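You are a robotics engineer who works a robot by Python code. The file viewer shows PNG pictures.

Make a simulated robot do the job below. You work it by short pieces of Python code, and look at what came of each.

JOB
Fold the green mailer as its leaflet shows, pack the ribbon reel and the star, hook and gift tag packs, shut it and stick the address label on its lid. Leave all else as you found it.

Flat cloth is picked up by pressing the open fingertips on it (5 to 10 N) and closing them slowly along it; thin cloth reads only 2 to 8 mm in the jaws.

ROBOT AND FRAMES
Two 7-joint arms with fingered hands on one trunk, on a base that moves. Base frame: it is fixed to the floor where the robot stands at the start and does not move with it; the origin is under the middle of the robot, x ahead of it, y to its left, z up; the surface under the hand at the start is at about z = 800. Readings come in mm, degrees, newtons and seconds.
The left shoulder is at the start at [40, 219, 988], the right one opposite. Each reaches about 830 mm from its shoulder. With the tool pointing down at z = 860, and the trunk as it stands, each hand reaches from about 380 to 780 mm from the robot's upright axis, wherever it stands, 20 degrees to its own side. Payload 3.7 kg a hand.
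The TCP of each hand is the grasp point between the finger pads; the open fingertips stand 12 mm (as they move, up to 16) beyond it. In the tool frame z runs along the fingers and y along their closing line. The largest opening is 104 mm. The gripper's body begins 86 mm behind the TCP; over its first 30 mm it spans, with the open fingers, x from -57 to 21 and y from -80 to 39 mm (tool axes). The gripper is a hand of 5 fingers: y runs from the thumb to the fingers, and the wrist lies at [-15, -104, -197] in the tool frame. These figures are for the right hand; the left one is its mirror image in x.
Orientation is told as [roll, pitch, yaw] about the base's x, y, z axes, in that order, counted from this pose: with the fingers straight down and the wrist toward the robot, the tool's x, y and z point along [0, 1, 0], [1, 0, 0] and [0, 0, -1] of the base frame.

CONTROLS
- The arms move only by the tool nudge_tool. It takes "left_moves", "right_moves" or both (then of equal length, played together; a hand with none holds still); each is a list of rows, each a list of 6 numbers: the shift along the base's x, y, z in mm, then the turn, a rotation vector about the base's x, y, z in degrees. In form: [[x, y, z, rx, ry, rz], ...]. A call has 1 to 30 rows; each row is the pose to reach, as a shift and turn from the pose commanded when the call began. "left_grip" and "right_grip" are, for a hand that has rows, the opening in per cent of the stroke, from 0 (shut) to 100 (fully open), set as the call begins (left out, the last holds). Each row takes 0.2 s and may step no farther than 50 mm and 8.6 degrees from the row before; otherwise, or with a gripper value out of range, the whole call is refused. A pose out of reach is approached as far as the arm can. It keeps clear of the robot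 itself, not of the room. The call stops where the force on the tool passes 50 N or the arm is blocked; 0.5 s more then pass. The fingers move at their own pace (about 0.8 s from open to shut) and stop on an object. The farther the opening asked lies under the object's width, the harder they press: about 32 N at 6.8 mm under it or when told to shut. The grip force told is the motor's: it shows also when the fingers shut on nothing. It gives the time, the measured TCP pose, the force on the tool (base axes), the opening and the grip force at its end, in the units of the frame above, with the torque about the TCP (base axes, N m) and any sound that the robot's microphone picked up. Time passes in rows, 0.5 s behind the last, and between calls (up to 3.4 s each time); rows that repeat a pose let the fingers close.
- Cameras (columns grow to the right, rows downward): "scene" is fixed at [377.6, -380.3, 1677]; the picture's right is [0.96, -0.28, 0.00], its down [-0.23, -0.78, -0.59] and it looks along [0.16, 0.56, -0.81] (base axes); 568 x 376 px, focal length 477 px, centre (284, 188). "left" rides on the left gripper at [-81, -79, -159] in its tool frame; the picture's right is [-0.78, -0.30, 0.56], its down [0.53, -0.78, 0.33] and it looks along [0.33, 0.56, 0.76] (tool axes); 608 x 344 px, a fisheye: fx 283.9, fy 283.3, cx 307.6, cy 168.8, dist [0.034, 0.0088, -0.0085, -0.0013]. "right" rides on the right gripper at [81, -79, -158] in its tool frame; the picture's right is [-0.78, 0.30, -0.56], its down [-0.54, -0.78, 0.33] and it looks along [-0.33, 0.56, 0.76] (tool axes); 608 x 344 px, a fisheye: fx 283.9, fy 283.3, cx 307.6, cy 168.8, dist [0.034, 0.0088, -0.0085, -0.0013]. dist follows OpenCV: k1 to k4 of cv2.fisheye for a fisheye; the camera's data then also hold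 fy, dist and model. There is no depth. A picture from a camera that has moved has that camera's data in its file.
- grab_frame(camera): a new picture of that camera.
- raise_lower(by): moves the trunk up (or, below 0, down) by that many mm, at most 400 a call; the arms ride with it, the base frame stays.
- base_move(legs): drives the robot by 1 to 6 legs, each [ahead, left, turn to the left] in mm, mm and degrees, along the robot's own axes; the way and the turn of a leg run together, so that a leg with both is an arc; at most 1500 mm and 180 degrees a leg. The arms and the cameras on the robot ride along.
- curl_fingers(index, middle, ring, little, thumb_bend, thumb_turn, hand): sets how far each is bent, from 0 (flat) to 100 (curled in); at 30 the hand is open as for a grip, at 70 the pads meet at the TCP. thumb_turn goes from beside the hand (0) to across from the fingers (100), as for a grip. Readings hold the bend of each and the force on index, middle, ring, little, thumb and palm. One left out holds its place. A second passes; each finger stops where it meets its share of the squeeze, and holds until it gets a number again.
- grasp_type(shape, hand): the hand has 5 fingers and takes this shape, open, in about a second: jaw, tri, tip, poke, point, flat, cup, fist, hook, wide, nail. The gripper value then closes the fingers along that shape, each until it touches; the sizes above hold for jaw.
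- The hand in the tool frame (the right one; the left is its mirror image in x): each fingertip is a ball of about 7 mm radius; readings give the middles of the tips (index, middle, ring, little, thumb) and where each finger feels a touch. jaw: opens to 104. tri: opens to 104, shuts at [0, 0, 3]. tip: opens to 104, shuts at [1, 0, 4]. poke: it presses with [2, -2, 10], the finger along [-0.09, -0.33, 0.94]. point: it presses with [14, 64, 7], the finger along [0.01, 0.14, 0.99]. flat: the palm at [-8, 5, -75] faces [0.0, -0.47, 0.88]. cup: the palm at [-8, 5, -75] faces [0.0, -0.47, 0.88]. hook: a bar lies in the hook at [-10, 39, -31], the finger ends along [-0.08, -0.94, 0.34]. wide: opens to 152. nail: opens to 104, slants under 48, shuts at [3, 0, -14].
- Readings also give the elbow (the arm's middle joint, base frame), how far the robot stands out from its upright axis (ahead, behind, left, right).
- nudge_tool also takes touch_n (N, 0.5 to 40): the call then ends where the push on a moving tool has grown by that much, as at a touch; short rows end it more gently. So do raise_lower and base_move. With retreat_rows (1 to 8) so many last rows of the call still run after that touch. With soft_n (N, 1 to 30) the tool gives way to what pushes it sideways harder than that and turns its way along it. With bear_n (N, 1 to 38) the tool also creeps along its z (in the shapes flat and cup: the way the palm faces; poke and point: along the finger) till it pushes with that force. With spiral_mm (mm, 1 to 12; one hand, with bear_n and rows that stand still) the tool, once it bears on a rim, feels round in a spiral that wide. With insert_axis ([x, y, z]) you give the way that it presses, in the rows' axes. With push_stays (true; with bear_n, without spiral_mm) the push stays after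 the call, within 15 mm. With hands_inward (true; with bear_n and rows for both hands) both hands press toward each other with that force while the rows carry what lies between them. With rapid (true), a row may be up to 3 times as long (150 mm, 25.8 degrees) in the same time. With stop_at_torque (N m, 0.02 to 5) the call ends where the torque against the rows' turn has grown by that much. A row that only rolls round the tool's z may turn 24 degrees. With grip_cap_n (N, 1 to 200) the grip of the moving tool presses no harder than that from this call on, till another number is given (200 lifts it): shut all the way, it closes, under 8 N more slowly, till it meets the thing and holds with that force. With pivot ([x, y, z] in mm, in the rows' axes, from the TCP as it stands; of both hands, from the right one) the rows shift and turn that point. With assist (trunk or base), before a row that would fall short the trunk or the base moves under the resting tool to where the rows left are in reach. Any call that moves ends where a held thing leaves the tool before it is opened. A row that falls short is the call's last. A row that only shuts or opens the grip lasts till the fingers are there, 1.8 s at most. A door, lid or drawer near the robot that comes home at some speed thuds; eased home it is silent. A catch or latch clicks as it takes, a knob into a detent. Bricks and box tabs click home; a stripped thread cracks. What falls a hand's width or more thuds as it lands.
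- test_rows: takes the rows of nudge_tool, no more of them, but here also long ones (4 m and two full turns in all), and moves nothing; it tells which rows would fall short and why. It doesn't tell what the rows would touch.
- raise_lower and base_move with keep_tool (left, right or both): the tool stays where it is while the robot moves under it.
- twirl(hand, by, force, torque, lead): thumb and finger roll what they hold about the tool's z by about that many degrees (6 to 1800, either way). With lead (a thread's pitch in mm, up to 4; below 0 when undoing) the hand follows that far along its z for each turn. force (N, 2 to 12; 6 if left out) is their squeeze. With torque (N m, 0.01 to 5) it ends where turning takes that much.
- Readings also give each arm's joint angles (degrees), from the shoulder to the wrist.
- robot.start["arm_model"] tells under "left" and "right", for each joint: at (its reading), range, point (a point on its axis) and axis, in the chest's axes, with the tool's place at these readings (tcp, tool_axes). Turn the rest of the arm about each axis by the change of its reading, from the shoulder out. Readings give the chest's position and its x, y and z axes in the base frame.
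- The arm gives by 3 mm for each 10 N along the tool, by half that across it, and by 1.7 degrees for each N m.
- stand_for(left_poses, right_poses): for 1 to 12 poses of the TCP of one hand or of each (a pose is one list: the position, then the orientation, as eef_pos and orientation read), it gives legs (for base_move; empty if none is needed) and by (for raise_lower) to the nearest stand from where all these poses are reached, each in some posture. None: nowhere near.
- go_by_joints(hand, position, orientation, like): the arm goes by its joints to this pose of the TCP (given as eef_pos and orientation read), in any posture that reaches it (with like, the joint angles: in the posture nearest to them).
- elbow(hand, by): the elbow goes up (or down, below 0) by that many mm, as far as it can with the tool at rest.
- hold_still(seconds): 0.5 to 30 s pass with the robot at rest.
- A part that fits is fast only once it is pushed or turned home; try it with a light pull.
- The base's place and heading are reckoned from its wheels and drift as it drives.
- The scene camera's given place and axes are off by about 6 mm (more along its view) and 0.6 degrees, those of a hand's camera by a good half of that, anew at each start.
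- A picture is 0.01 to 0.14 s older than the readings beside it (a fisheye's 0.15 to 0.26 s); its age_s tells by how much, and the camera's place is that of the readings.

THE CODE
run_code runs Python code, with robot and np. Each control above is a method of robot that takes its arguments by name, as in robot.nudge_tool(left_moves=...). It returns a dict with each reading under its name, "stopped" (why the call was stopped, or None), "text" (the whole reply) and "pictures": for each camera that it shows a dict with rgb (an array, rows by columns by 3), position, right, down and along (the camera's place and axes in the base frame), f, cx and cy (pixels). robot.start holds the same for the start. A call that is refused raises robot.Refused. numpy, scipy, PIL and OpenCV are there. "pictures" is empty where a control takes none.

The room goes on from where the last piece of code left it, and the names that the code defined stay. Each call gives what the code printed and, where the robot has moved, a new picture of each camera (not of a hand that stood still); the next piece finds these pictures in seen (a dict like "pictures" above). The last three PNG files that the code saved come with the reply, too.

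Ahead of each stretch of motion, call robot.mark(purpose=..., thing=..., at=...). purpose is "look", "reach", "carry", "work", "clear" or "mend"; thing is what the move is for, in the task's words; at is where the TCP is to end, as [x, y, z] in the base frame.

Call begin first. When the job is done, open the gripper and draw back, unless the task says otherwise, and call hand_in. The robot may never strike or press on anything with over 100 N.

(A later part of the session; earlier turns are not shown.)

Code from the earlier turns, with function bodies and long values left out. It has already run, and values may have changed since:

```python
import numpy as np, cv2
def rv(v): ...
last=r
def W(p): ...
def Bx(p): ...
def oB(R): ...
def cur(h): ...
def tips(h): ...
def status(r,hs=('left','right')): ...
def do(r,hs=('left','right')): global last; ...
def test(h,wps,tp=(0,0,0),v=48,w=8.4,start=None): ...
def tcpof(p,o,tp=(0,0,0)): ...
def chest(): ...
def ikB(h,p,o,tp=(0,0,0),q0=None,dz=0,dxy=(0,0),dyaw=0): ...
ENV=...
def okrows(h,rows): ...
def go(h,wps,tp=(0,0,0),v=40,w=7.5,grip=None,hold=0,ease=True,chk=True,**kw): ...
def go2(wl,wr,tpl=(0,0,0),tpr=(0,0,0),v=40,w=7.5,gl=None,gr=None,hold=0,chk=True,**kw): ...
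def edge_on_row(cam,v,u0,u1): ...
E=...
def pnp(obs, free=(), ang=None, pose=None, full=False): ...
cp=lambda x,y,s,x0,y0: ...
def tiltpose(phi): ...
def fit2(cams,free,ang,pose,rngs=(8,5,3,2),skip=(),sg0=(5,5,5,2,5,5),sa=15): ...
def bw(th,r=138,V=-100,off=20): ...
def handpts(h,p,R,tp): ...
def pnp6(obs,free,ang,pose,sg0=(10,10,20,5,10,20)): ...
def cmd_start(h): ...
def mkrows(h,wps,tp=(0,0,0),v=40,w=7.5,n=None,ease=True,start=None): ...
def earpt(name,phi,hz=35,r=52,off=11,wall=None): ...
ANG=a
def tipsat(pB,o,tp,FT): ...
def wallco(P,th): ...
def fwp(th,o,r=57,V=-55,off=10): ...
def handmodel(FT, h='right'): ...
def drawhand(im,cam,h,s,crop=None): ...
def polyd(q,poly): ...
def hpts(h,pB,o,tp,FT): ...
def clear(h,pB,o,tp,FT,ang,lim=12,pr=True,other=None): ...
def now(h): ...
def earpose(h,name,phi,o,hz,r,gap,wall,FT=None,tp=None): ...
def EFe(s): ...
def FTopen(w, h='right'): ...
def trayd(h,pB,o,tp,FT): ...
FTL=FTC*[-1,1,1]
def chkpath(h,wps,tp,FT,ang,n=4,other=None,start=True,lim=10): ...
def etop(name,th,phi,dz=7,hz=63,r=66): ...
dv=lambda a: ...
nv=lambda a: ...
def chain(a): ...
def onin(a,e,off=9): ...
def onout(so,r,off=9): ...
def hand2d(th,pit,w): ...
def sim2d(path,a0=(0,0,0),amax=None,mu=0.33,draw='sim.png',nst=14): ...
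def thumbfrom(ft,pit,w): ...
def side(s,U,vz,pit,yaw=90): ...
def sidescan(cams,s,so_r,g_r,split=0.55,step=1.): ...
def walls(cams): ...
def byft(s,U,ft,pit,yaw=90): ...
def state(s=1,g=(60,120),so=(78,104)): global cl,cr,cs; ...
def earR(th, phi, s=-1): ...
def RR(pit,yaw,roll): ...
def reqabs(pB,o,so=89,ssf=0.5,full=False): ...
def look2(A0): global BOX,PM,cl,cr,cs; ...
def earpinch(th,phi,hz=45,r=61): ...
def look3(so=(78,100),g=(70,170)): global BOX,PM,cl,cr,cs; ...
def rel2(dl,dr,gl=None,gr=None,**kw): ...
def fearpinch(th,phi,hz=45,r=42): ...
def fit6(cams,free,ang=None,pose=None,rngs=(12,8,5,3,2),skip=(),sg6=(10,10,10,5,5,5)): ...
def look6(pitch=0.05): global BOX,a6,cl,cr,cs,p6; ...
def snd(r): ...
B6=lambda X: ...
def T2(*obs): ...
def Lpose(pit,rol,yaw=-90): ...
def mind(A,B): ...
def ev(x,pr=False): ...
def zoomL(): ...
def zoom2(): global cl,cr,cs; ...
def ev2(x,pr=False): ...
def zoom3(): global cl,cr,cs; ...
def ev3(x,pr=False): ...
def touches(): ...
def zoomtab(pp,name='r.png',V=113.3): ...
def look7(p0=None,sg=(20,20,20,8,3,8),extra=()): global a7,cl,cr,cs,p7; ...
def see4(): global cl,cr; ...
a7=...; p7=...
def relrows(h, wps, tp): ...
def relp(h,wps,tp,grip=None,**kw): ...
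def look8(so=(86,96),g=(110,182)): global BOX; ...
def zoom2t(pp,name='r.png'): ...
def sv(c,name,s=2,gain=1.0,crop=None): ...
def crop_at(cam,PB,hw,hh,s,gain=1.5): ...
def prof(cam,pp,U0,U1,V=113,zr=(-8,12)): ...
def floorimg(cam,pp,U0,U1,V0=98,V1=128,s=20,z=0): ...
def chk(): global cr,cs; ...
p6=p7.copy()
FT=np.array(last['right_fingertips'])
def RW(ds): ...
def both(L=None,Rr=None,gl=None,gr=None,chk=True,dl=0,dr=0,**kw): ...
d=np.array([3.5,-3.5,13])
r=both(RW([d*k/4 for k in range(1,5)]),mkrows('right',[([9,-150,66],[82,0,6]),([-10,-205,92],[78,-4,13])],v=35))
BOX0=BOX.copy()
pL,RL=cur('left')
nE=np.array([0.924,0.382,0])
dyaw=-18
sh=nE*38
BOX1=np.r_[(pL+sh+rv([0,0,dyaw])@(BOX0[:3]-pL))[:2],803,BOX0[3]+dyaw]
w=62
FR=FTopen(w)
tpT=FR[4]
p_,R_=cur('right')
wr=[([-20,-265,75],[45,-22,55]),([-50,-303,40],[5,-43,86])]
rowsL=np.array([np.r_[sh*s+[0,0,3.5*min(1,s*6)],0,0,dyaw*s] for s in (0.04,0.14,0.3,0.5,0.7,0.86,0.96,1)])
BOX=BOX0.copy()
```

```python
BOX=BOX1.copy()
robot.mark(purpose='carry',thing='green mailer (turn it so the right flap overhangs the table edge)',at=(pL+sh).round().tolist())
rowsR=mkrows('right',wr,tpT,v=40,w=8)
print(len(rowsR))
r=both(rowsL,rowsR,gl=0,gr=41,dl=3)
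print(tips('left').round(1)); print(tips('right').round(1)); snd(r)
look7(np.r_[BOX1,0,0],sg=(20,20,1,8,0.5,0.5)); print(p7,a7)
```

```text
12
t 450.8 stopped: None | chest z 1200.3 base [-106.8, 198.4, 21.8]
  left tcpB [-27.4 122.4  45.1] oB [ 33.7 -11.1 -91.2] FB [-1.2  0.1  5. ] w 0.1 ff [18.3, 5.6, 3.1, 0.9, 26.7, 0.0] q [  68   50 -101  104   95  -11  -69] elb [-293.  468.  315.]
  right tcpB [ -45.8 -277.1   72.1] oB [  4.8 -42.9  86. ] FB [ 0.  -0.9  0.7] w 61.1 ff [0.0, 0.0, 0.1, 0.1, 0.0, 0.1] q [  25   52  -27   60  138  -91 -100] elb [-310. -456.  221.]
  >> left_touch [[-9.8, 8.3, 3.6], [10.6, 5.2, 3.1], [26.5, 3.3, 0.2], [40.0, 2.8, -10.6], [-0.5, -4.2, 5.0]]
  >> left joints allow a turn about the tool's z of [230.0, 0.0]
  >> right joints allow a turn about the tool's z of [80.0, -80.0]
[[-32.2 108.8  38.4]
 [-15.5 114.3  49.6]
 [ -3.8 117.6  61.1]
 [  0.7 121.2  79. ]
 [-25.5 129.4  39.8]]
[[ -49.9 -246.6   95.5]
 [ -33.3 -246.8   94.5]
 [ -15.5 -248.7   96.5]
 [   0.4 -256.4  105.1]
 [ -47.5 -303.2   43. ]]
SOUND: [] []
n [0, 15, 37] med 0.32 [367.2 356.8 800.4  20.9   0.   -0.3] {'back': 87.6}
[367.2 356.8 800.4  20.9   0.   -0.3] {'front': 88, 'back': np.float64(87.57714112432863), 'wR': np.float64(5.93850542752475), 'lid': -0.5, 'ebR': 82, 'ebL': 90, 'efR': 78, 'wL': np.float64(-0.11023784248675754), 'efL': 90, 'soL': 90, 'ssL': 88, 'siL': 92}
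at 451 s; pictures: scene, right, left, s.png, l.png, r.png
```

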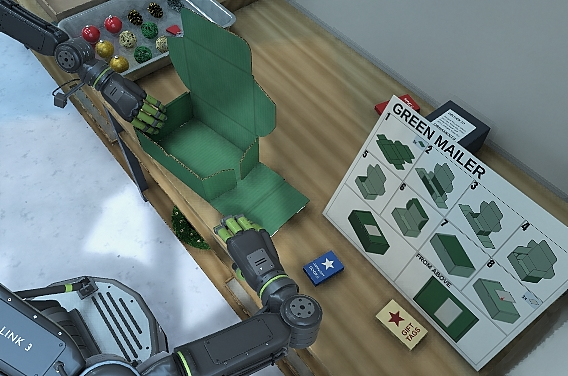

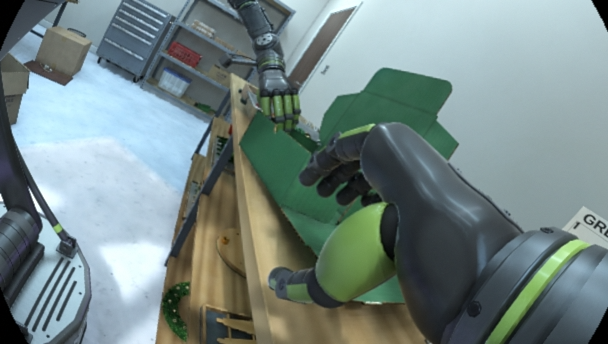

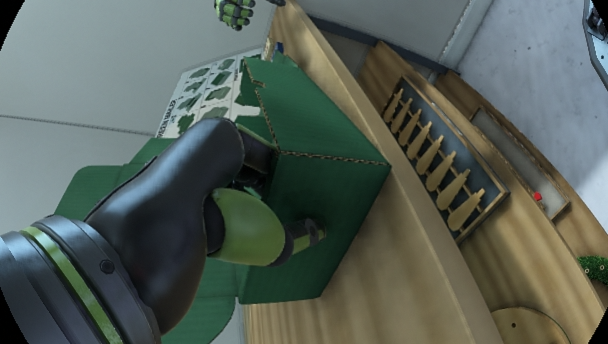

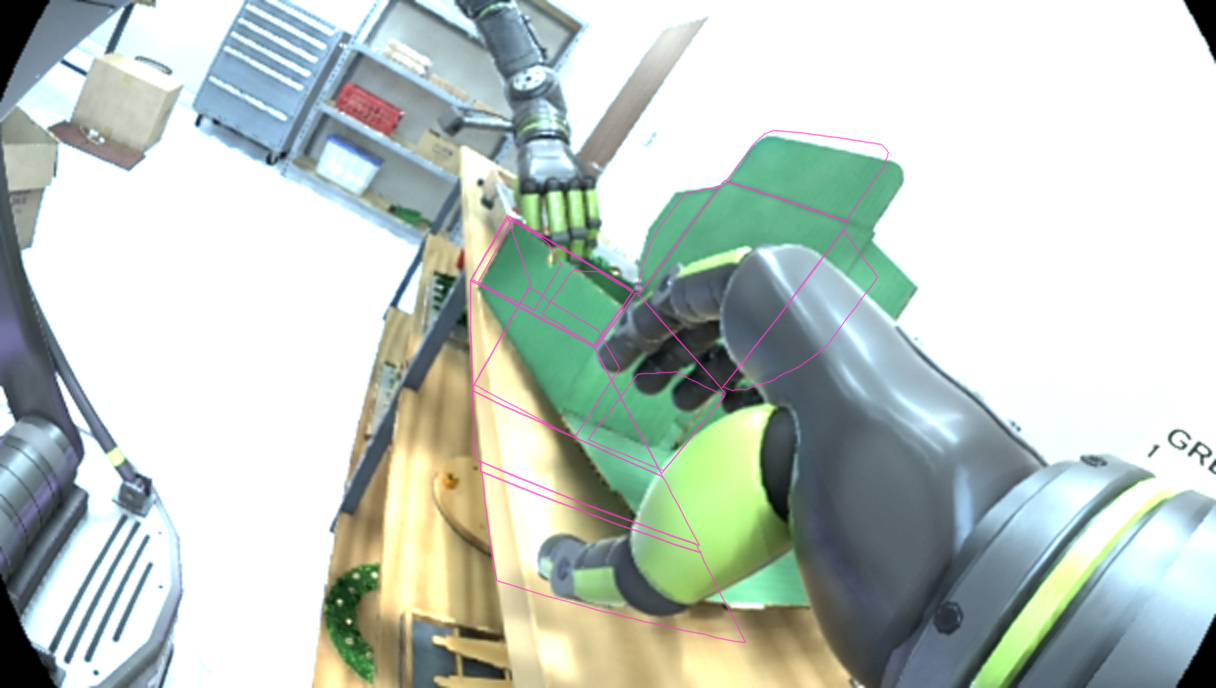

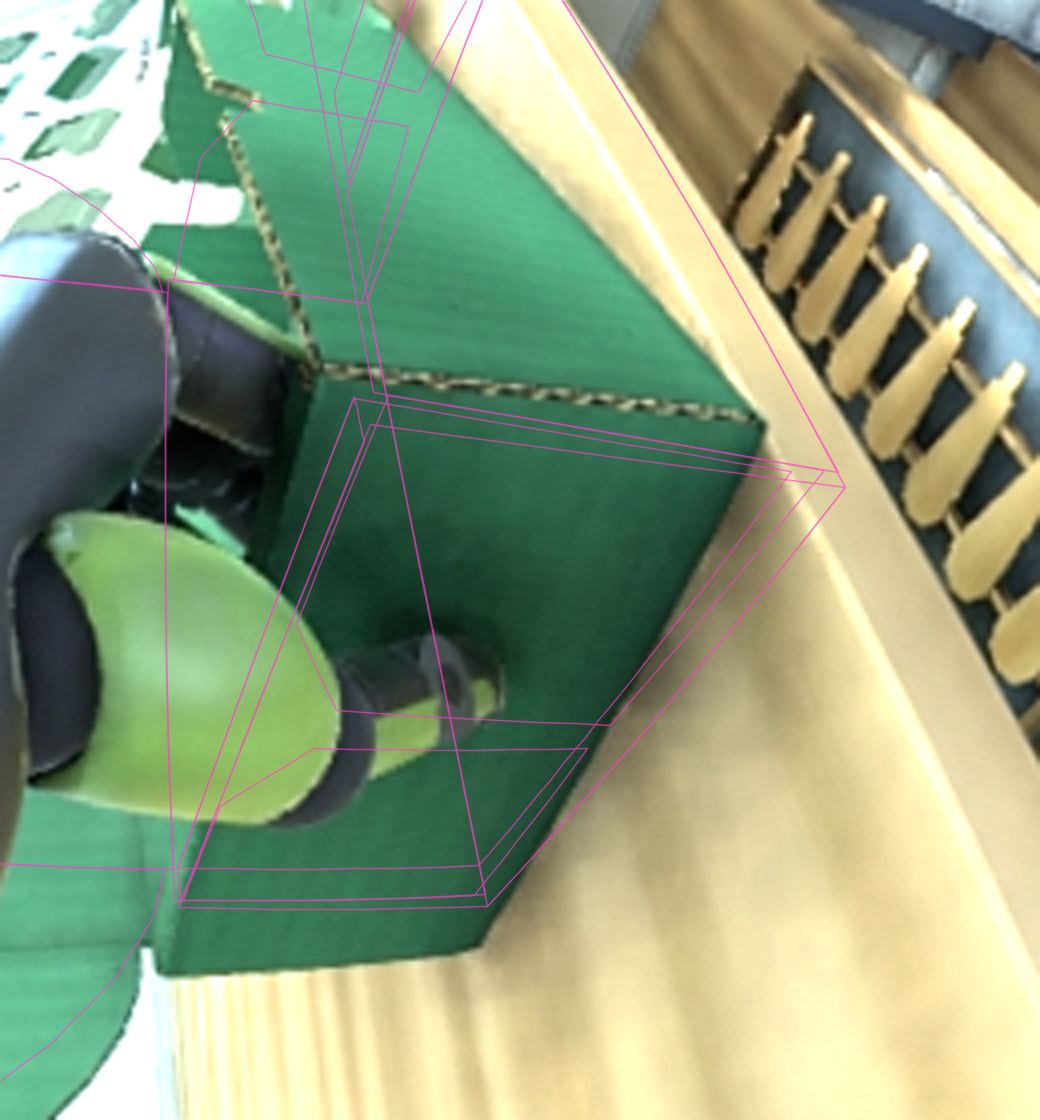

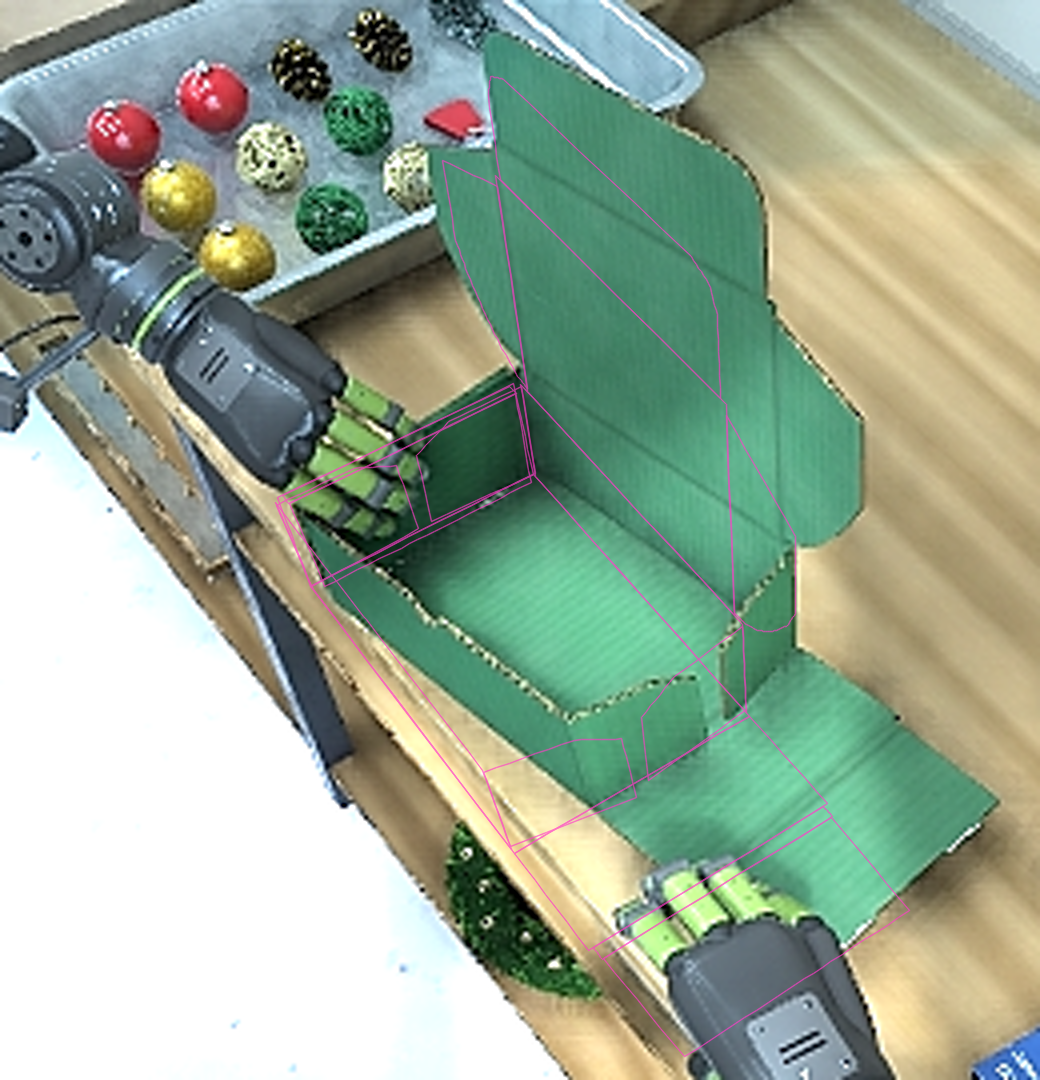

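```python
look7(np.array([394,372,806,32,0,2.]),sg=(20,20,10,8,3,4)); print(p7,a7)
look7(p7,sg=(20,20,10,8,3,4)); print(p7,a7)
```

```text
n [5, 32, 124] med 0.18 [391.9 360.6 812.2  30.5   0.6  -4.2] {'back': 85.8}
[391.9 360.6 812.2  30.5   0.6  -4.2] {'front': 88, 'back': np.float64(85.77167660915808), 'wR': np.float64(5.93850542752475), 'lid': -0.5, 'ebR': 82, 'ebL': 90, 'efR': 78, 'wL': np.float64(-0.11023784248675754), 'efL': 90, 'soL': 90, 'ssL': 88, 'siL': 92}
n [5, 32, 123] med 0.18 [391.9 360.6 812.2  30.5   0.6  -4.2] {'back': 85.8}
[391.9 360.6 812.2  30.5   0.6  -4.2] {'front': 88, 'back': np.float64(85.78380661183505), 'wR': np.float64(5.93850542752475), 'lid': -0.5, 'ebR': 82, 'ebL': 90, 'efR': 78, 'wL': np.float64(-0.11023784248675754), 'efL': 90, 'soL': 90, 'ssL': 88, 'siL': 92}
at 451 s; pictures: s.png, l.png, r.png
```

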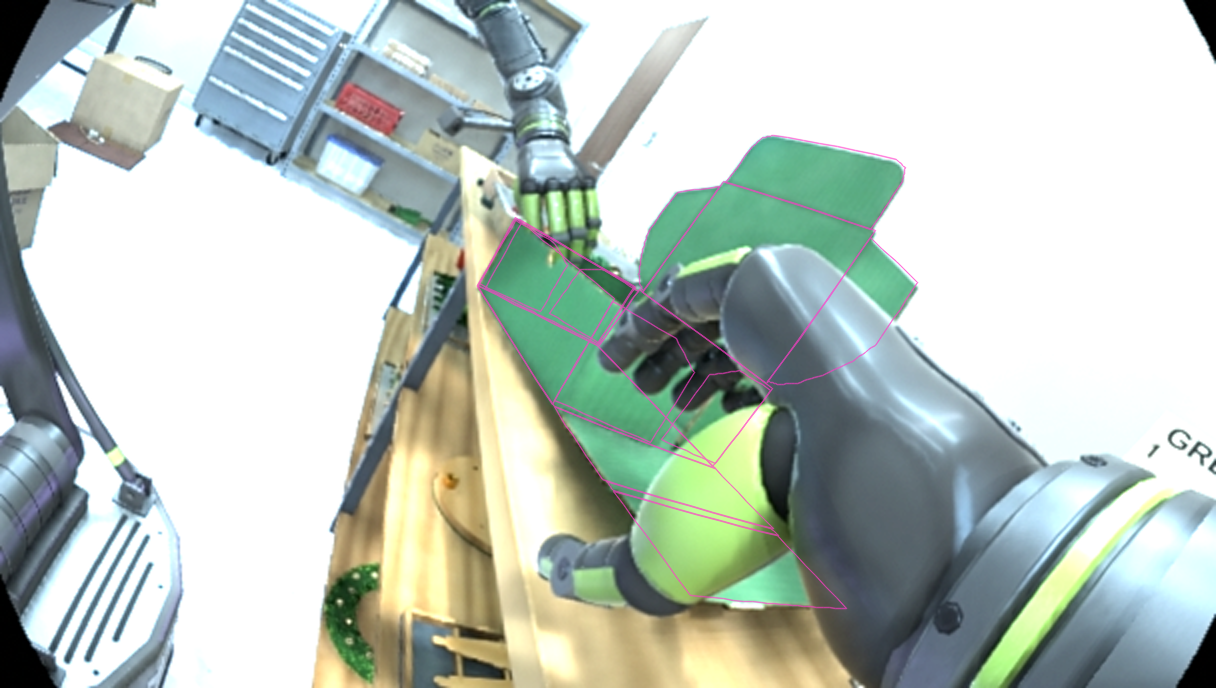

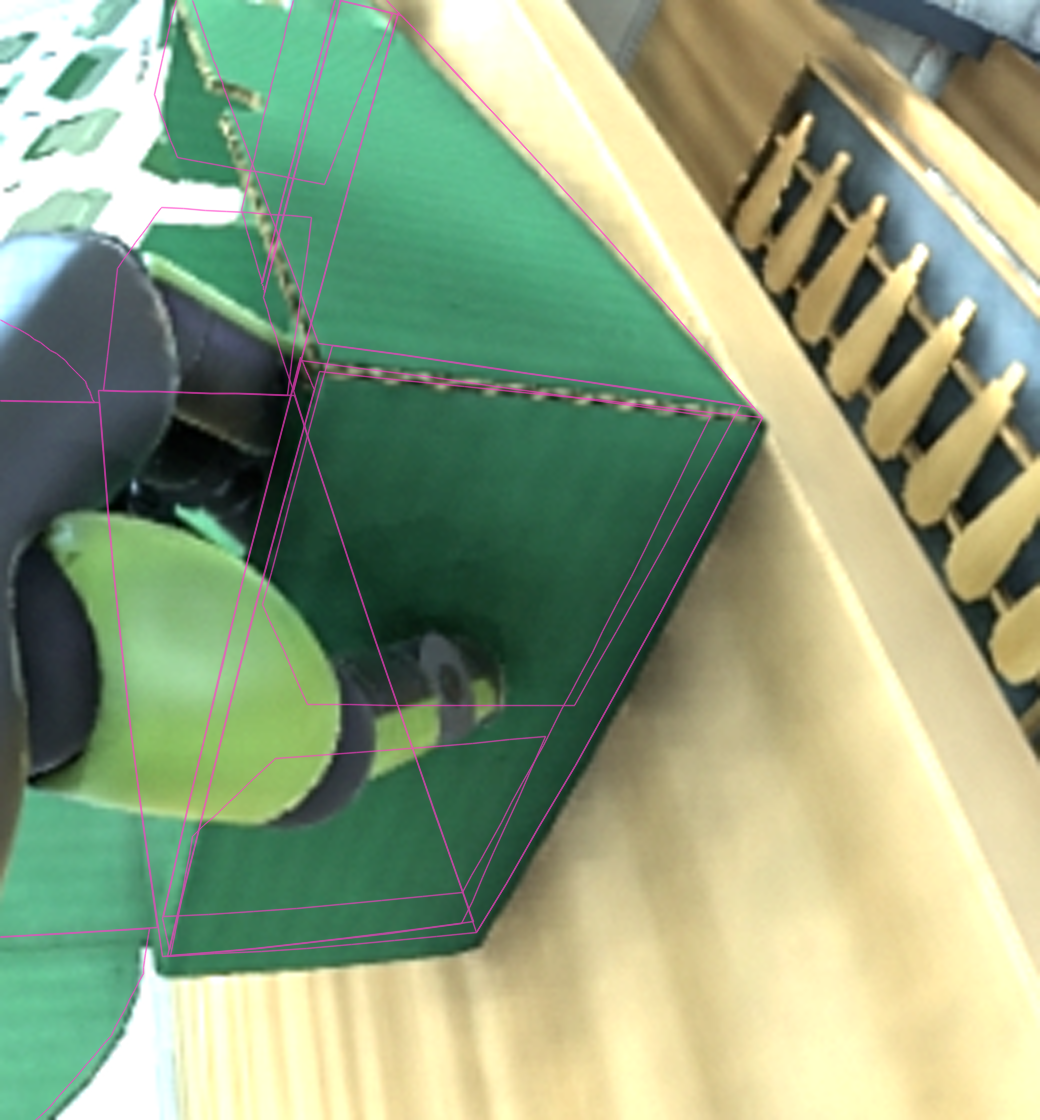

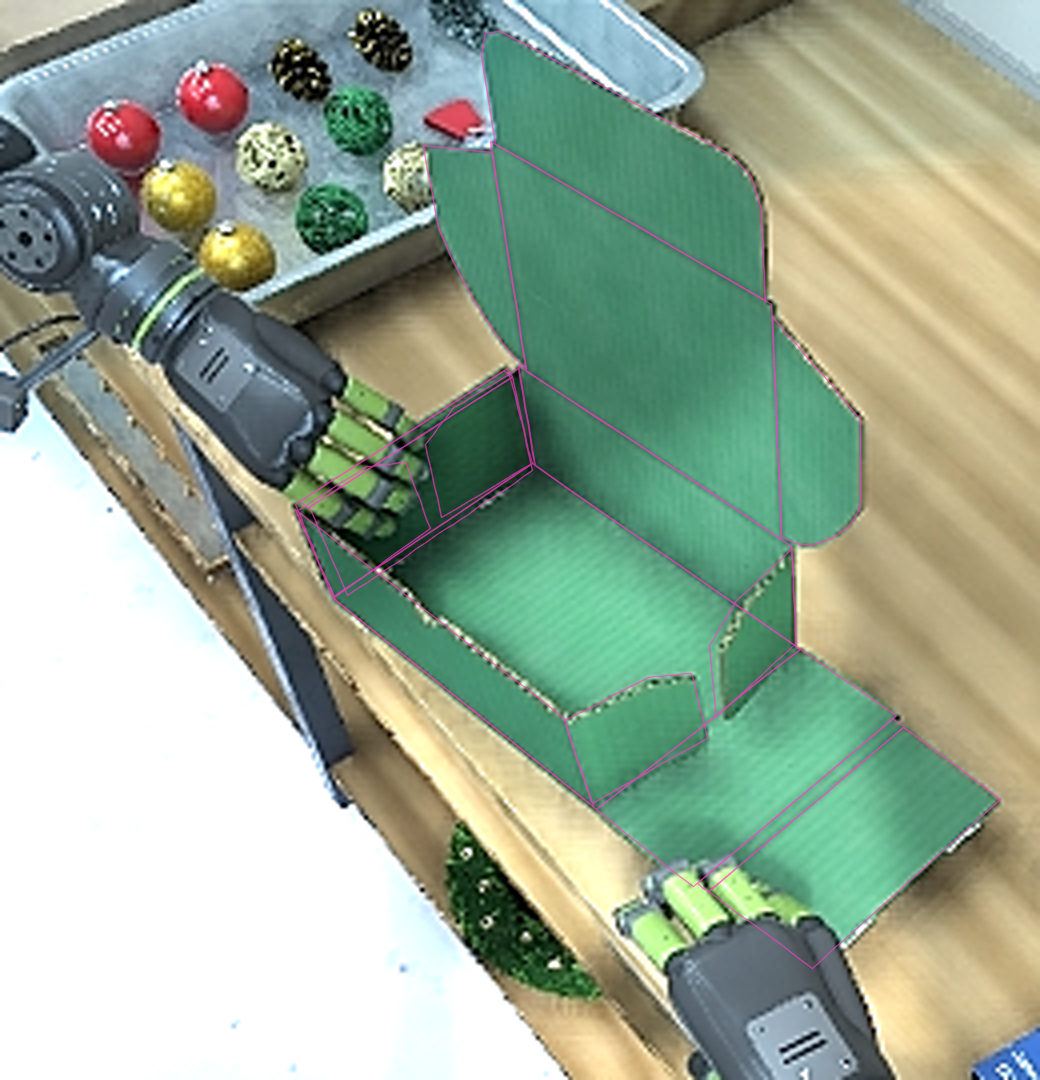

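```python
p6=np.array([392,360.6,803,30.5,0,0]); BOX=p6[:4].copy(); ANG.update(back=86)
print({k:Bx(np.array(v)).round().tolist() for k,v in ENV.items()})
p_,R_=cur('right'); FR=np.array(last['right_fingertips']); tpT=FR[4].copy(); print('thumb now',Bx(p_+R_@tpT),oB(R_),FR)
wr=[([-70,-312,25],[2,-47,78]),([-25,-303,11],[0,-50,84]),([-20,-280,11],[0,-50,85]),([-20,-264,18],[0,-50,85])]
chkpath('right',wr,tpT,FR,{},lim=25)
test('right',wr,tpT)
for p,o in wr+[([-20,-200,90],[0,-45,85]),([-20,-310,70],[0,-45,85]),([-20,-130,55],[0,-45,88]),([-20,-130,55],[0,-15,90]),([-20,-130,50],[-30,-15,90])]: print(ikB('right',p,o,tpT))
print([ (j['range']) for j in robot.start['arm_model']['right']['joints']] if 'joints' in robot.start['arm_model']['right'] else robot.start['arm_model']['right'])
```

```text
{'edge': [[-105.0, -105.0, -3.0], [-77.0, 97.0, -3.0]], 'tray': [[-27.0, 313.0, 55.0], [378.0, 267.0, 55.0]], 'leaf': [[79.0, -314.0, -0.0], [229.0, -333.0, 257.0], [14.0, -727.0, -0.0]], 'hook': [-18.0, -395.0, -0.0], 'tags': [-6.0, -582.0, -0.0]}
thumb now [-148.1 -282.4   43. ] [  4.8 -42.9  72. ] [[  5.9  38.    3.9]
 [-10.8  38.    3.8]
 [-28.4  38.9   0.4]
 [-43.9  39.9 -11.7]
 [ -0.5 -39.    3.5]]
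[ -70 -312   25] [  2 -47  78] {'table': (20, 'T3')}
[ -25 -303   11] [  0 -50  84] {'table': (6, 'T3'), 'siR': (18, 'T3', 'in', [-25, -303])}
[ -20 -280   11] [  0 -50  85] {'siR': (4, 'T3', 'in', [-20, -280]), 'table': (6, 'T3')}
[ -20 -264   18] [  0 -50  85] {'siR': (5, 'T3', 'in', [-20, -276]), 'table': (8, 'T3')}
right hand would fall short: row 2, 3, 4 (row 2: the arm is stretched; short by 28.0 mm and 2.0 degrees; the last pose is in reach with the trunk moved by -200.0 mm; with assist the robot looks for a place from which the rows are in reach)
right fingertips at the last pose, as now bent (base frame): [[481.0, 166.0, 880.0], [496.0, 173.0, 879.0], [513.0, 178.0, 883.0], [530.0, 177.0, 891.0], [508.0, 123.0, 821.0]]
q [  56   33  -37    8  124 -110 -119] err 18.3 elbow [-300. -308.  258.] wrist [-110. -491.  130.]
q [  57   31  -36    8  123 -105 -121] err 48.0 elbow [-289. -297.  259.] wrist [ -89. -469.  131.]
q [  57   29  -36    8  123 -105 -121] err 43.6 elbow [-283. -287.  257.] wrist [ -76. -451.  127.]
q [  58   27  -36    8  123 -105 -120] err 36.2 elbow [-278. -282.  257.] wrist [ -68. -440.  128.]
q [  55   30  -38   32  127 -100 -101] err 0.0 elbow [-292. -291.  249.] wrist [ -22. -389.  186.]
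q [  64   31  -36    8  118 -109 -116] err 33.0 elbow [-276. -301.  289.] wrist [ -64. -478.  190.]
q [  50   25  -39   38  126  -94 -102] err 0.0 elbow [-292. -266.  222.] wrist [ -12. -319.  151.]
q [ 53  29 -48  62 104 -82 -82] err 0.0 elbow [-296. -286.  237.] wrist [  -6. -245.  232.]
q [ 32  39 -36  90  94 -56 -90] err 0.0 elbow [-389. -320.  190.] wrist [-108. -240.  208.]
{'at': [116.94, 10.27, -79.84, 59.91, -102.74, 92.08, -131.46], 'range': [[-66.0, 170.0], [-23.0, 147.0], [-147.0, 147.0], [2.0, 144.0], [-164.0, 164.0], [-115.0, 115.0], [-172.0, 172.0]], 'point': [[38.3, -152.1, 0.4], [38.3, -220.6, 0.3], [121.7, -237.7, 42.9], [317.8, -258.0, 146.9], [379.6, -200.8, 192.6], [480.2, -51.9, 278.3], [513.4, -51.7, 234.4]], 'axis': [[0.0, -1.0, -0.0015], [0.4546, 0.0013, -0.8907], [0.8764, -0.179, 0.4471], [-0.4755, -0.1749, 0.8621], [0.5053, 0.748, 0.4304], [-0.5975, 0.6631, -0.4509], [0.6039, 0.0021, -0.7971]], 'slides': [False, False, False, False, False, False, False], 'tcp': [585.1, -36.3, 81.3], 'tool_axes': [[-0.0003, 1.0, 0.0025], [1.0, 0.0003, 0.0026], [0.0026, 0.0025, -1.0]]}
at 451 s; pictures: scene
```

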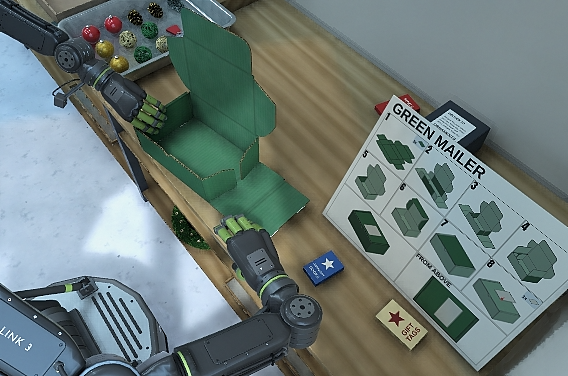

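```python
wr=[([-100,-300,24],[2,-47,62]),([-62,-296,11],[0,-50,56]),([-45,-280,11],[0,-50,56]),([-35,-264,18],[0,-50,56])]
chkpath('right',wr,tpT,FR,{},lim=25)
test('right',wr,tpT)
for p,o in wr+[([-25,-200,90],[0,-45,65]),([-45,-305,70],[0,-45,60]),([-25,-200,60],[0,-45,75])]: print(ikB('right',p,o,tpT))
# left hand: to the floor
FL0=np.array(last['left_fingertips']); print(tips('left').round(), oB(cur('left')[1]))
for pit in (-5,-12,-20):
  for yaw in (-90,-70,-50):
    for V in (25,45):
        o=[0,pit,yaw]; print(pit,yaw,V,clear('left',[-10,V,7],o,FTL[1],FTL,{},lim=25,pr=False),ikB('left',[-10,V,7],o,FTL[1]))
```

```text
[-100 -300   24] [  2 -47  62] {'table': (20, 'T3')}
[ -62 -296   11] [  0 -50  56] {'table': (6, 'T3'), 'siR': (12, 'T3', 'in', [-62, -296])}
[ -45 -280   11] [  0 -50  56] {'siR': (4, 'T3', 'in', [-49, -284]), 'table': (6, 'T3')}
[ -35 -264   18] [  0 -50  56] {'siR': (5, 'T3', 'in', [-42, -276]), 'table': (8, 'T3')}
every row is in reach
right fingertips at the last pose, as now bent (base frame): [[492.0, 166.0, 880.0], [509.0, 165.0, 879.0], [526.0, 162.0, 883.0], [540.0, 152.0, 891.0], [495.0, 115.0, 821.0]]
q [  29   46  -25   48  139  -87 -105] err 0.0 elbow [-416. -348.  207.] wrist [-171. -479.  113.]
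q [  31   41  -24   42  139  -82 -109] err 0.0 elbow [-397. -331.  197.] wrist [-159. -466.   90.]
q [  33   39  -25   41  138  -80 -108] err 0.0 elbow [-385. -323.  195.] wrist [-142. -450.   90.]
q [  32   39  -25   45  138  -77 -106] err 0.0 elbow [-386. -321.  193.] wrist [-132. -434.   97.]
q [ 36  41 -30  65 131 -70 -89] err 0.0 elbow [-381. -333.  210.] wrist [ -91. -377.  186.]
q [ 38  45 -27  47 135 -82 -98] err 0.0 elbow [-384. -348.  226.] wrist [-127. -475.  166.]
q [ 44  35 -34  46 130 -86 -99] err 0.0 elbow [-336. -308.  216.] wrist [ -60. -386.  156.]
[[-34. 114.  38.]
 [-16. 115.  50.]
 [ -4. 115.  61.]
 [  1. 118.  79.]
 [-22. 132.  40.]] [  33.7  -11.1 -105.2]
-5 -90 25 {'base': (-1, 'T3', 'in', [-21, 43]), 'table': (2, 'T3')} q [  73   24 -101   76  110  -34  -47] err 0.0 elbow [-142.  391.  307.] wrist [ -6. 156. 198.]
-5 -90 45 {'base': (-1, 'T3', 'in', [-21, 63]), 'efL': (16, 'T1', 'in', [-152, 176]), 'soL': (18, 'T1', 'in', [-22, 205]), 'ssL': (9, 'T1', 'out', [-22, 230]), 'siL': (7, 'T1', 'out', [-22, 199]), 'table': (2, 'T3')} q [  73   27 -101   78  111  -34  -49] err 0.0 elbow [-146.  408.  308.] wrist [ -6. 176. 198.]
-5 -70 25 {'base': (-1, 'T3', 'in', [-26, 39]), 'table': (2, 'T3')} q [ 65  27 -91  87  67 -34   2] err 0.0 elbow [-159.  410.  275.] wrist [-51. 149. 198.]
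-5 -70 45 {'base': (-1, 'T3', 'in', [-26, 59]), 'efL': (22, 'T1', 'in', [-160, 162]), 'soL': (25, 'T1', 'in', [-37, 205]), 'ssL': (16, 'T1', 'out', [-37, 237]), 'siL': (13, 'T1', 'out', [-37, 199]), 'table': (2, 'T3')} q [ 65  31 -92  89  68 -33   0] err 0.0 elbow [-163.  427.  280.] wrist [-51. 169. 198.]
-5 -50 25 {'base': (-1, 'T3', 'in', [-30, 32]), 'front': (19, 'T1', 'in', [-161, 51]), 'table': (2, 'T3')} q [ 49  24 -72  94  35 -52  28] err 0.0 elbow [-197.  401.  208.] wrist [-91. 128. 198.]
-5 -50 45 {'base': (-1, 'T3', 'in', [-30, 52]), 'front': (19, 'T1', 'in', [-161, 71]), 'siL': (24, 'T1', 'out', [-48, 199]), 'table': (2, 'T3')} q [ 48  28 -72  96  36 -51  27] err 0.0 elbow [-202.  419.  210.] wrist [-91. 148. 198.]
-12 -90 25 {'base': (-3, 'T3', 'in', [-21, 43]), 'efL': (25, 'T1', 'in', [-161, 176]), 'soL': (21, 'wrist', 'in', [-6, 253]), 'ssL': (16, 'wrist', 'out', [-6, 213]), 'siL': (15, 'T1', 'out', [-23, 197]), 'table': (0, 'T3')} q [ 67  27 -95  76 116 -33 -58] err 0.0 elbow [-155.  408.  284.] wrist [ -6. 178. 180.]
-12 -90 45 {'base': (-3, 'T3', 'in', [-21, 63]), 'efL': (6, 'T1', 'in', [-154, 176]), 'ebL': (24, 'T1', 'in', [141, 222]), 'soL': (7, 'T1', 'in', [-23, 206]), 'ssL': (-2, 'T1', 'out', [-23, 218]), 'siL': (-4, 'T1', 'out', [-22, 205]), 'table': (0, 'T3')} q [ 67  30 -94  77 117 -33 -60] err 0.0 elbow [-160.  425.  285.] wrist [ -6. 198. 180.]
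-12 -70 25 {'base': (-3, 'T3', 'in', [-26, 38]), 'efL': (23, 'wrist', 'in', [-208, 166]), 'soL': (22, 'wrist', 'in', [-34, 253]), 'ssL': (17, 'wrist', 'out', [-34, 217]), 'siL': (19, 'wrist', 'out', [-34, 151]), 'table': (0, 'T3')} q [ 58  30 -85  89  65 -29  -3] err 0.0 elbow [-178.  428.  250.] wrist [-58. 170. 180.]
-12 -70 45 {'base': (-3, 'T3', 'in', [-26, 58]), 'efL': (12, 'T1', 'in', [-162, 158]), 'soL': (14, 'T1', 'in', [-41, 206]), 'ssL': (5, 'T1', 'out', [-41, 226]), 'siL': (4, 'T1', 'out', [-41, 197]), 'table': (0, 'T3')} q [ 59  34 -87  90  67 -27  -5] err 0.0 elbow [-181.  445.  258.] wrist [-58. 190. 180.]
-12 -50 25 {'base': (-3, 'T3', 'in', [-30, 32]), 'front': (12, 'T1', 'in', [-162, 59]), 'ssL': (20, 'wrist', 'out', [-59, 230]), 'siL': (22, 'wrist', 'out', [-59, 151]), 'table': (0, 'T3')} q [ 38  24 -61  96  27 -48  22] err 0.0 elbow [-235.  407.  170.] wrist [-105.  145.  180.]
-12 -50 45 {'base': (-3, 'T3', 'in', [-30, 52]), 'front': (12, 'T1', 'in', [-162, 79]), 'efL': (22, 'wrist', 'in', [-209, 141]), 'soL': (20, 'wrist', 'in', [-59, 253]), 'ssL': (16, 'wrist', 'out', [-59, 210]), 'siL': (16, 'T1', 'out', [-55, 197]), 'table': (0, 'T3')} q [ 37  27 -61  98  29 -47  21] err 0.0 elbow [-239.  425.  173.] wrist [-105.  165.  180.]
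-20 -90 25 {'base': (-6, 'T3', 'in', [-21, 43]), 'efL': (11, 'T1', 'in', [-160, 176]), 'ebL': (20, 'wrist', 'out', [191, 209]), 'soL': (7, 'wrist', 'out', [-6, 240]), 'ssL': (3, 'T1', 'out', [-23, 224]), 'siL': (1, 'T1', 'out', [-23, 199]), 'table': (-3, 'T3')} q [ 59  29 -86  74 123 -34 -71] err 0.0 elbow [-174.  421.  253.] wrist [ -6. 200. 157.]
-20 -90 45 {'base': (-6, 'T3', 'in', [-21, 63]), 'efL': (-6, 'T1', 'in', [-153, 176]), 'ebL': (18, 'T1', 'in', [141, 223]), 'soL': (-5, 'T1', 'in', [-23, 205]), 'ssL': (-14, 'T1', 'in', [-23, 207]), 'siL': (-15, 'T1', 'in', [-23, 206]), 'table': (-3, 'T3')} q [ 59  32 -85  76 124 -35 -73] err 0.0 elbow [-179.  436.  254.] wrist [ -6. 220. 157.]
-20 -70 25 {'base': (-6, 'T3', 'in', [-26, 38]), 'front': (20, 'T1', 'in', [-161, 86]), 'efL': (9, 'wrist', 'in', [-196, 160]), 'soL': (7, 'wrist', 'in', [-40, 240]), 'ssL': (3, 'wrist', 'out', [-40, 201]), 'siL': (7, 'wrist', 'in', [-40, 164]), 'table': (-3, 'T3')} q [ 52  33 -81  89  68 -21 -11] err 0.1 elbow [-197.  443.  231.] wrist [-66. 191. 157.]
-20 -70 45 {'base': (-6, 'T3', 'in', [-26, 58]), 'front': (20, 'T1', 'in', [-161, 106]), 'efL': (0, 'T1', 'in', [-161, 153]), 'soL': (2, 'T1', 'in', [-46, 205]), 'ssL': (-7, 'T1', 'out', [-46, 213]), 'siL': (-8, 'T1', 'out', [-44, 206]), 'table': (-3, 'T3')} q [ 54  36 -84  90  72 -18 -14] err 0.1 elbow [-198.  459.  242.] wrist [-66. 211. 157.]
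-20 -50 25 {'base': (-6, 'T3', 'in', [-29, 32]), 'front': (3, 'T1', 'in', [-161, 70]), 'efL': (11, 'wrist', 'in', [-197, 130]), 'soL': (10, 'wrist', 'in', [-70, 240]), 'ssL': (4, 'wrist', 'out', [-70, 217]), 'siL': (7, 'wrist', 'out', [-70, 164]), 'table': (-3, 'T3')} q [  86   20 -134   98  164   35  -59] err 0.1 elbow [-127.  370.  364.] wrist [-120.  162.  157.]
-20 -50 45 {'base': (-6, 'T3', 'in', [-29, 52]), 'front': (3, 'T1', 'in', [-161, 90]), 'efL': (9, 'wrist', 'out', [-197, 130]), 'soL': (7, 'wrist', 'out', [-70, 240]), 'ssL': (4, 'wrist', 'out', [-70, 197]), 'siL': (6, 'T1', 'out', [-64, 199]), 'table': (-3, 'T3')} q [  83   26 -130  100  164   33  -65] err 0.0 elbow [-135.  402.  351.] wrist [-120.  182.  157.]
at 451 s; pictures: scene
```

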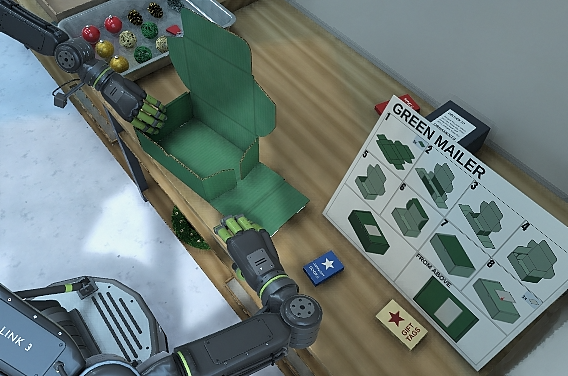

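```python
robot.mark(purpose='reach',thing='right side wall of the green mailer (flap end)',at=tcpof(*wr[-1],tpT))
r=go('right',wr,tpT,v=28); print(tips('right').round(1)); touches()
look7(p7,sg=(20,20,10,8,3,4)); print(p7)
```

```text
t 452.6 stopped: None | chest z 1201.0 base [-106.8, 198.4, 21.8]
  right tcpB [ -23.7 -245.4   51. ] oB [  0.2 -49.4  56.4] FB [-1.1 -0.7 -0.3] w 61.1 ff [0.0, 0.1, 0.0, 0.1, 0.4, 0.0] q [  32   38  -22   46  135  -78 -105] elb [-388. -316.  193.]
  >> left_touch [[-8.3, 8.7, 3.7], [11.0, 4.8, 3.3], [26.2, 3.9, -1.4], [41.2, 2.8, -11.4], [0.1, -3.9, 4.6]]
  >> right_touch [None, None, None, None, [1.3, -36.2, -22.0]]
  >> right joints allow a turn about the tool's z of [70.0, -30.0]
[[ -13.3 -219.1   77.3]
 [   0.5 -228.4   77.4]
 [  14.1 -239.7   80.2]
 [  22.4 -255.4   88.8]
 [ -35.9 -264.6   19.1]]
left touch [[-32.1, 117.5, 37.9], [-15.3, 119.2, 47.9], [-4.7, 119.8, 59.8], [3.2, 122.2, 75.9], [-21.5, 128.2, 39.2]]
right touch [None, None, None, None, [-47.0, -278.3, 37.8]]
n [7, 56, 110] med 0.2 [394.5 360.8 815.2  31.    0.4  -5.6] {'back': 85.3}
[394.5 360.8 815.2  31.    0.4  -5.6]
at 453 s; pictures: scene, right, s.png, l.png, r.png
```

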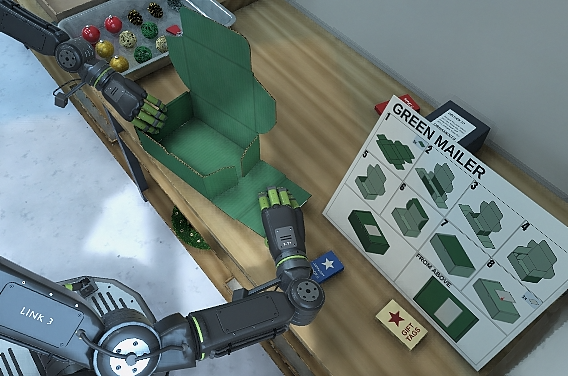

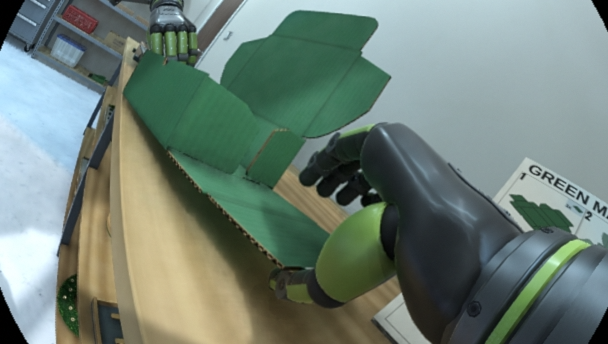

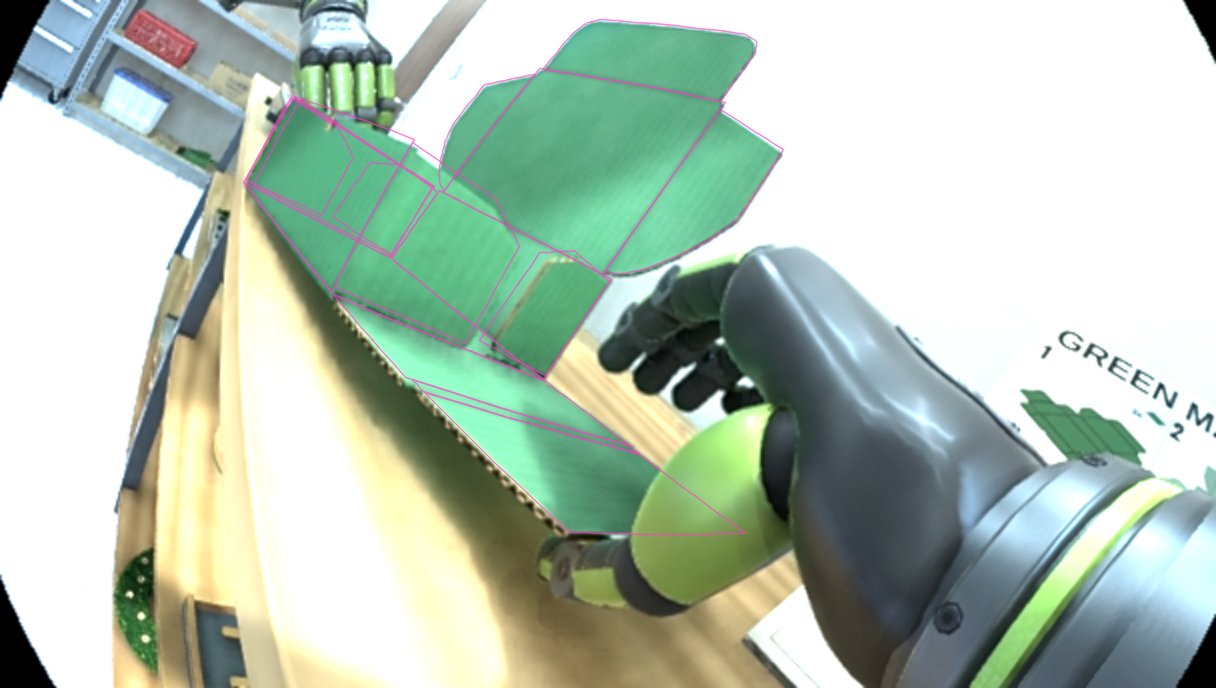

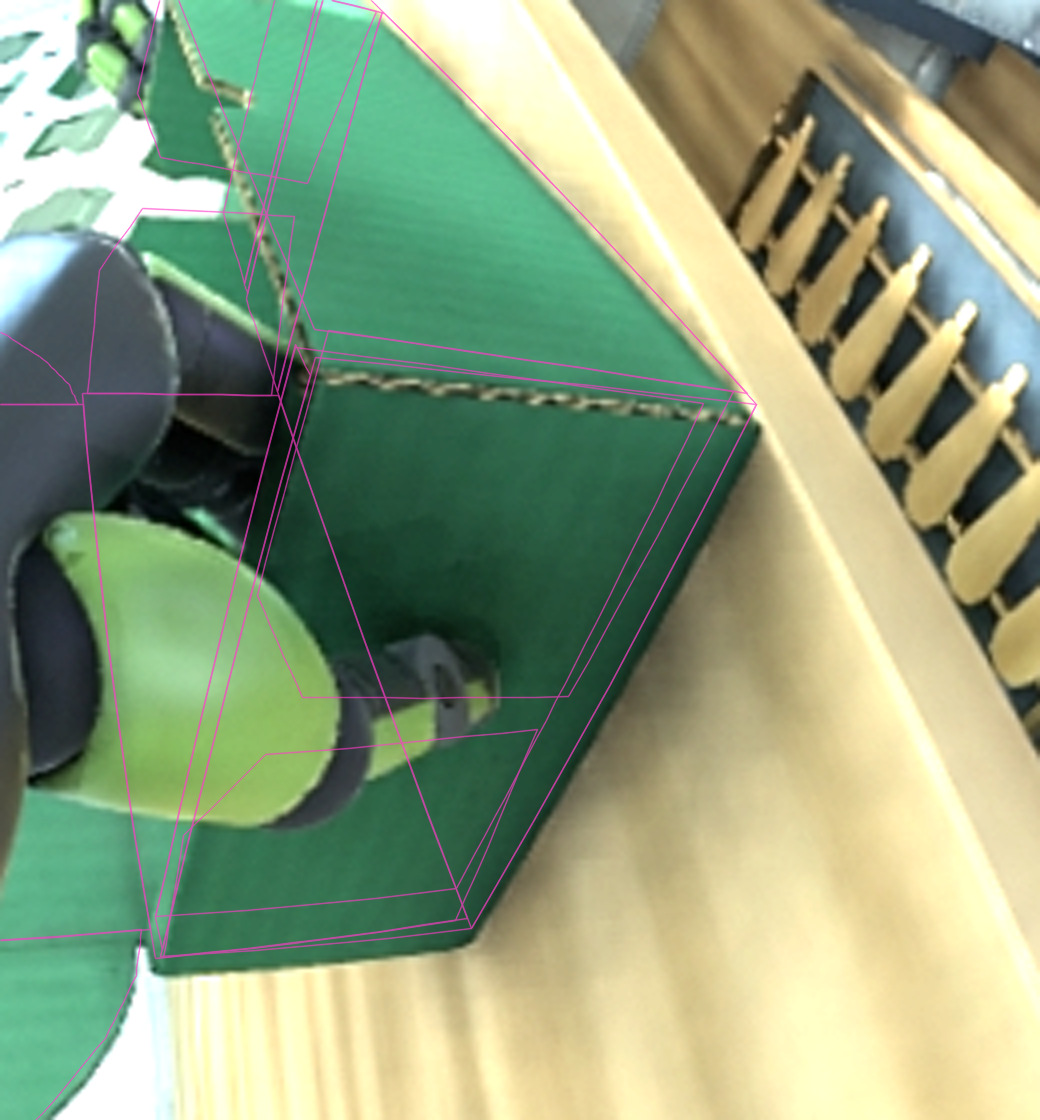

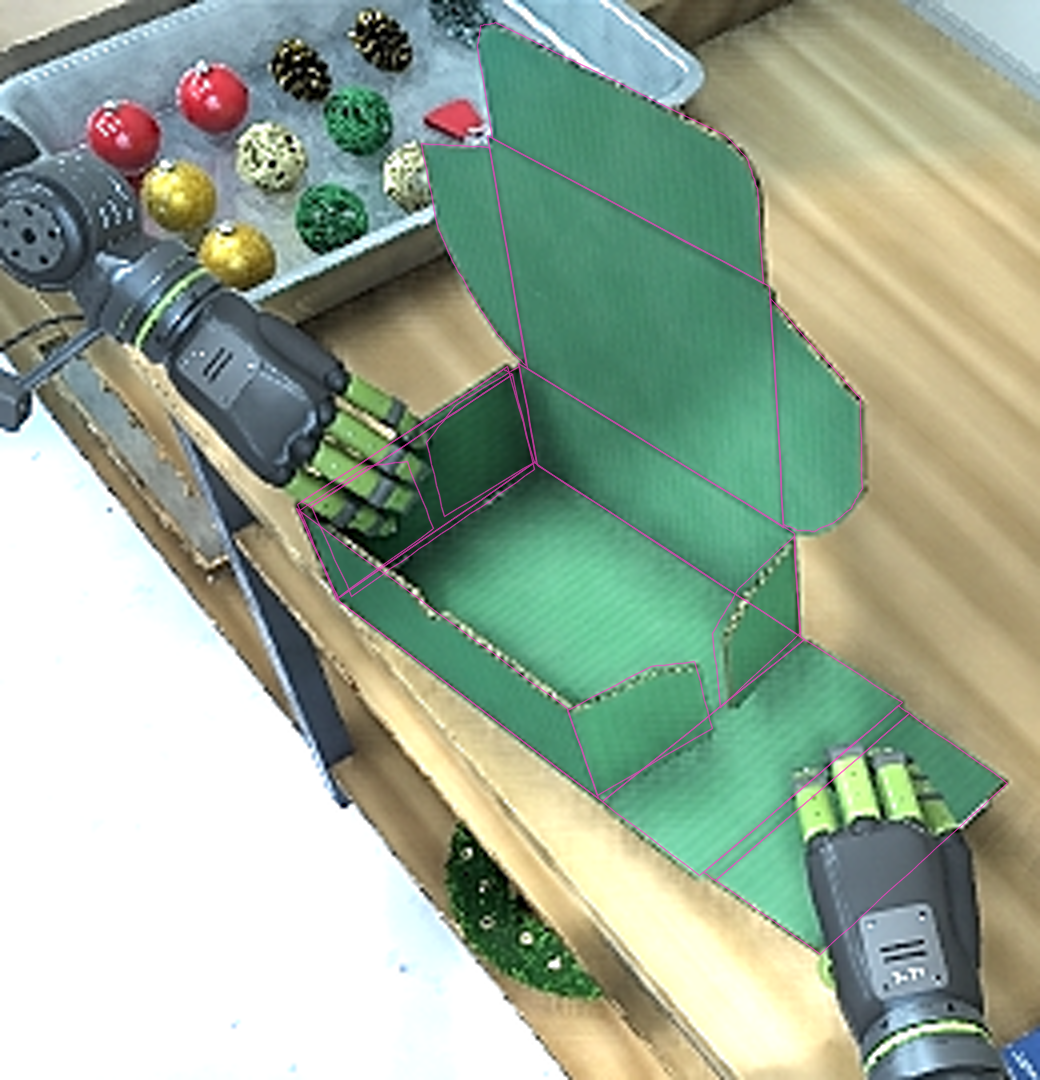

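```python
p6=np.array([393.5,360.7,803,30.8,0,0]); BOX=p6[:4].copy()
tpM=FTL[1]; p_,R_=cur('left'); print(Bx(p_+R_@tpM))
wl=[([-20,119,70],[30,-10,-100]),([-20,117,100],[20,-8,-92]),([-12,75,100],[8,-5,-80])]
chkpath('left',wl,tpM,FTopen(30,'left'),{},lim=8)
wl2=[([-6,45,60],[0,-3,-72]),([-5,40,22],[0,-3,-70])]
chkpath('left',[wl[-1]]+wl2,tpM,FTL,{},lim=12,start=False)
robot.mark(purpose='reach',thing='floor of the green mailer (hold it down)',at=tcpof([-5,40,7],[0,-3,-70],tpM))
rows=mkrows('left',wl,tpM,v=30)
r=both(rows,None,gl=20,dl=1,grip_cap_n=200); snd(r); touches()
look7(np.r_[p6[:2],808,p6[3],0,-2],sg=(20,20,10,8,3,4)); print(p7)
```

```text
[-16.9 115.7  48. ]
[-20 119  70] [  30  -10 -100] {'efL': (4, 'I3', 'in', [-138, 162]), 'soL': (7, 'I3', 'in', [-35, 182]), 'ssL': (-1, 'I1', 'out', [-60, 213]), 'siL': (-4, 'I3', 'out', [-35, 227])}
[-20 117 100] [ 20  -8 -92] {'efL': (5, 'I3', 'in', [-146, 163]), 'soL': (8, 'I3', 'in', [-35, 190]), 'ssL': (0, 'M3', 'in', [-20, 213]), 'siL': (-4, 'I3', 'out', [-35, 214])}
[-12  75 100] [  8  -5 -80] {'ssL': (6, 'T3', 'out', [-28, 192])}
[-6 45 60] [  0  -3 -72] {}
[-5 40 22] [  0  -3 -70] {}
t 456.6 stopped: None | chest z 1200.9 base [-106.8, 198.4, 21.8]
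  left tcpB [-26.3  84.2  99.4] oB [  7.9  -4.9 -80.2] FB [-0.6 -0.4 -0.4] w 30.0 ff [0.0, 0.1, 0.0, 0.0, 0.0, 0.0] q [ 79  39 -96 103  75 -37  -6] elb [-160.  470.  348.]
  >> right_touch [None, None, None, None, [3.6, -36.7, -21.4]]
  >> left joints allow a turn about the tool's z of [160.0, -170.0]
SOUND: [] []
right touch [None, None, None, None, [-51.8, -275.7, 36.9]]
n [43, 51, 105] med 0.32 [395.1 362.8 811.2  30.    0.3  -4. ] {'back': 85.8}
[395.1 362.8 811.2  30.    0.3  -4. ]
at 457 s; pictures: scene, left, s.png, l.png, r.png
```

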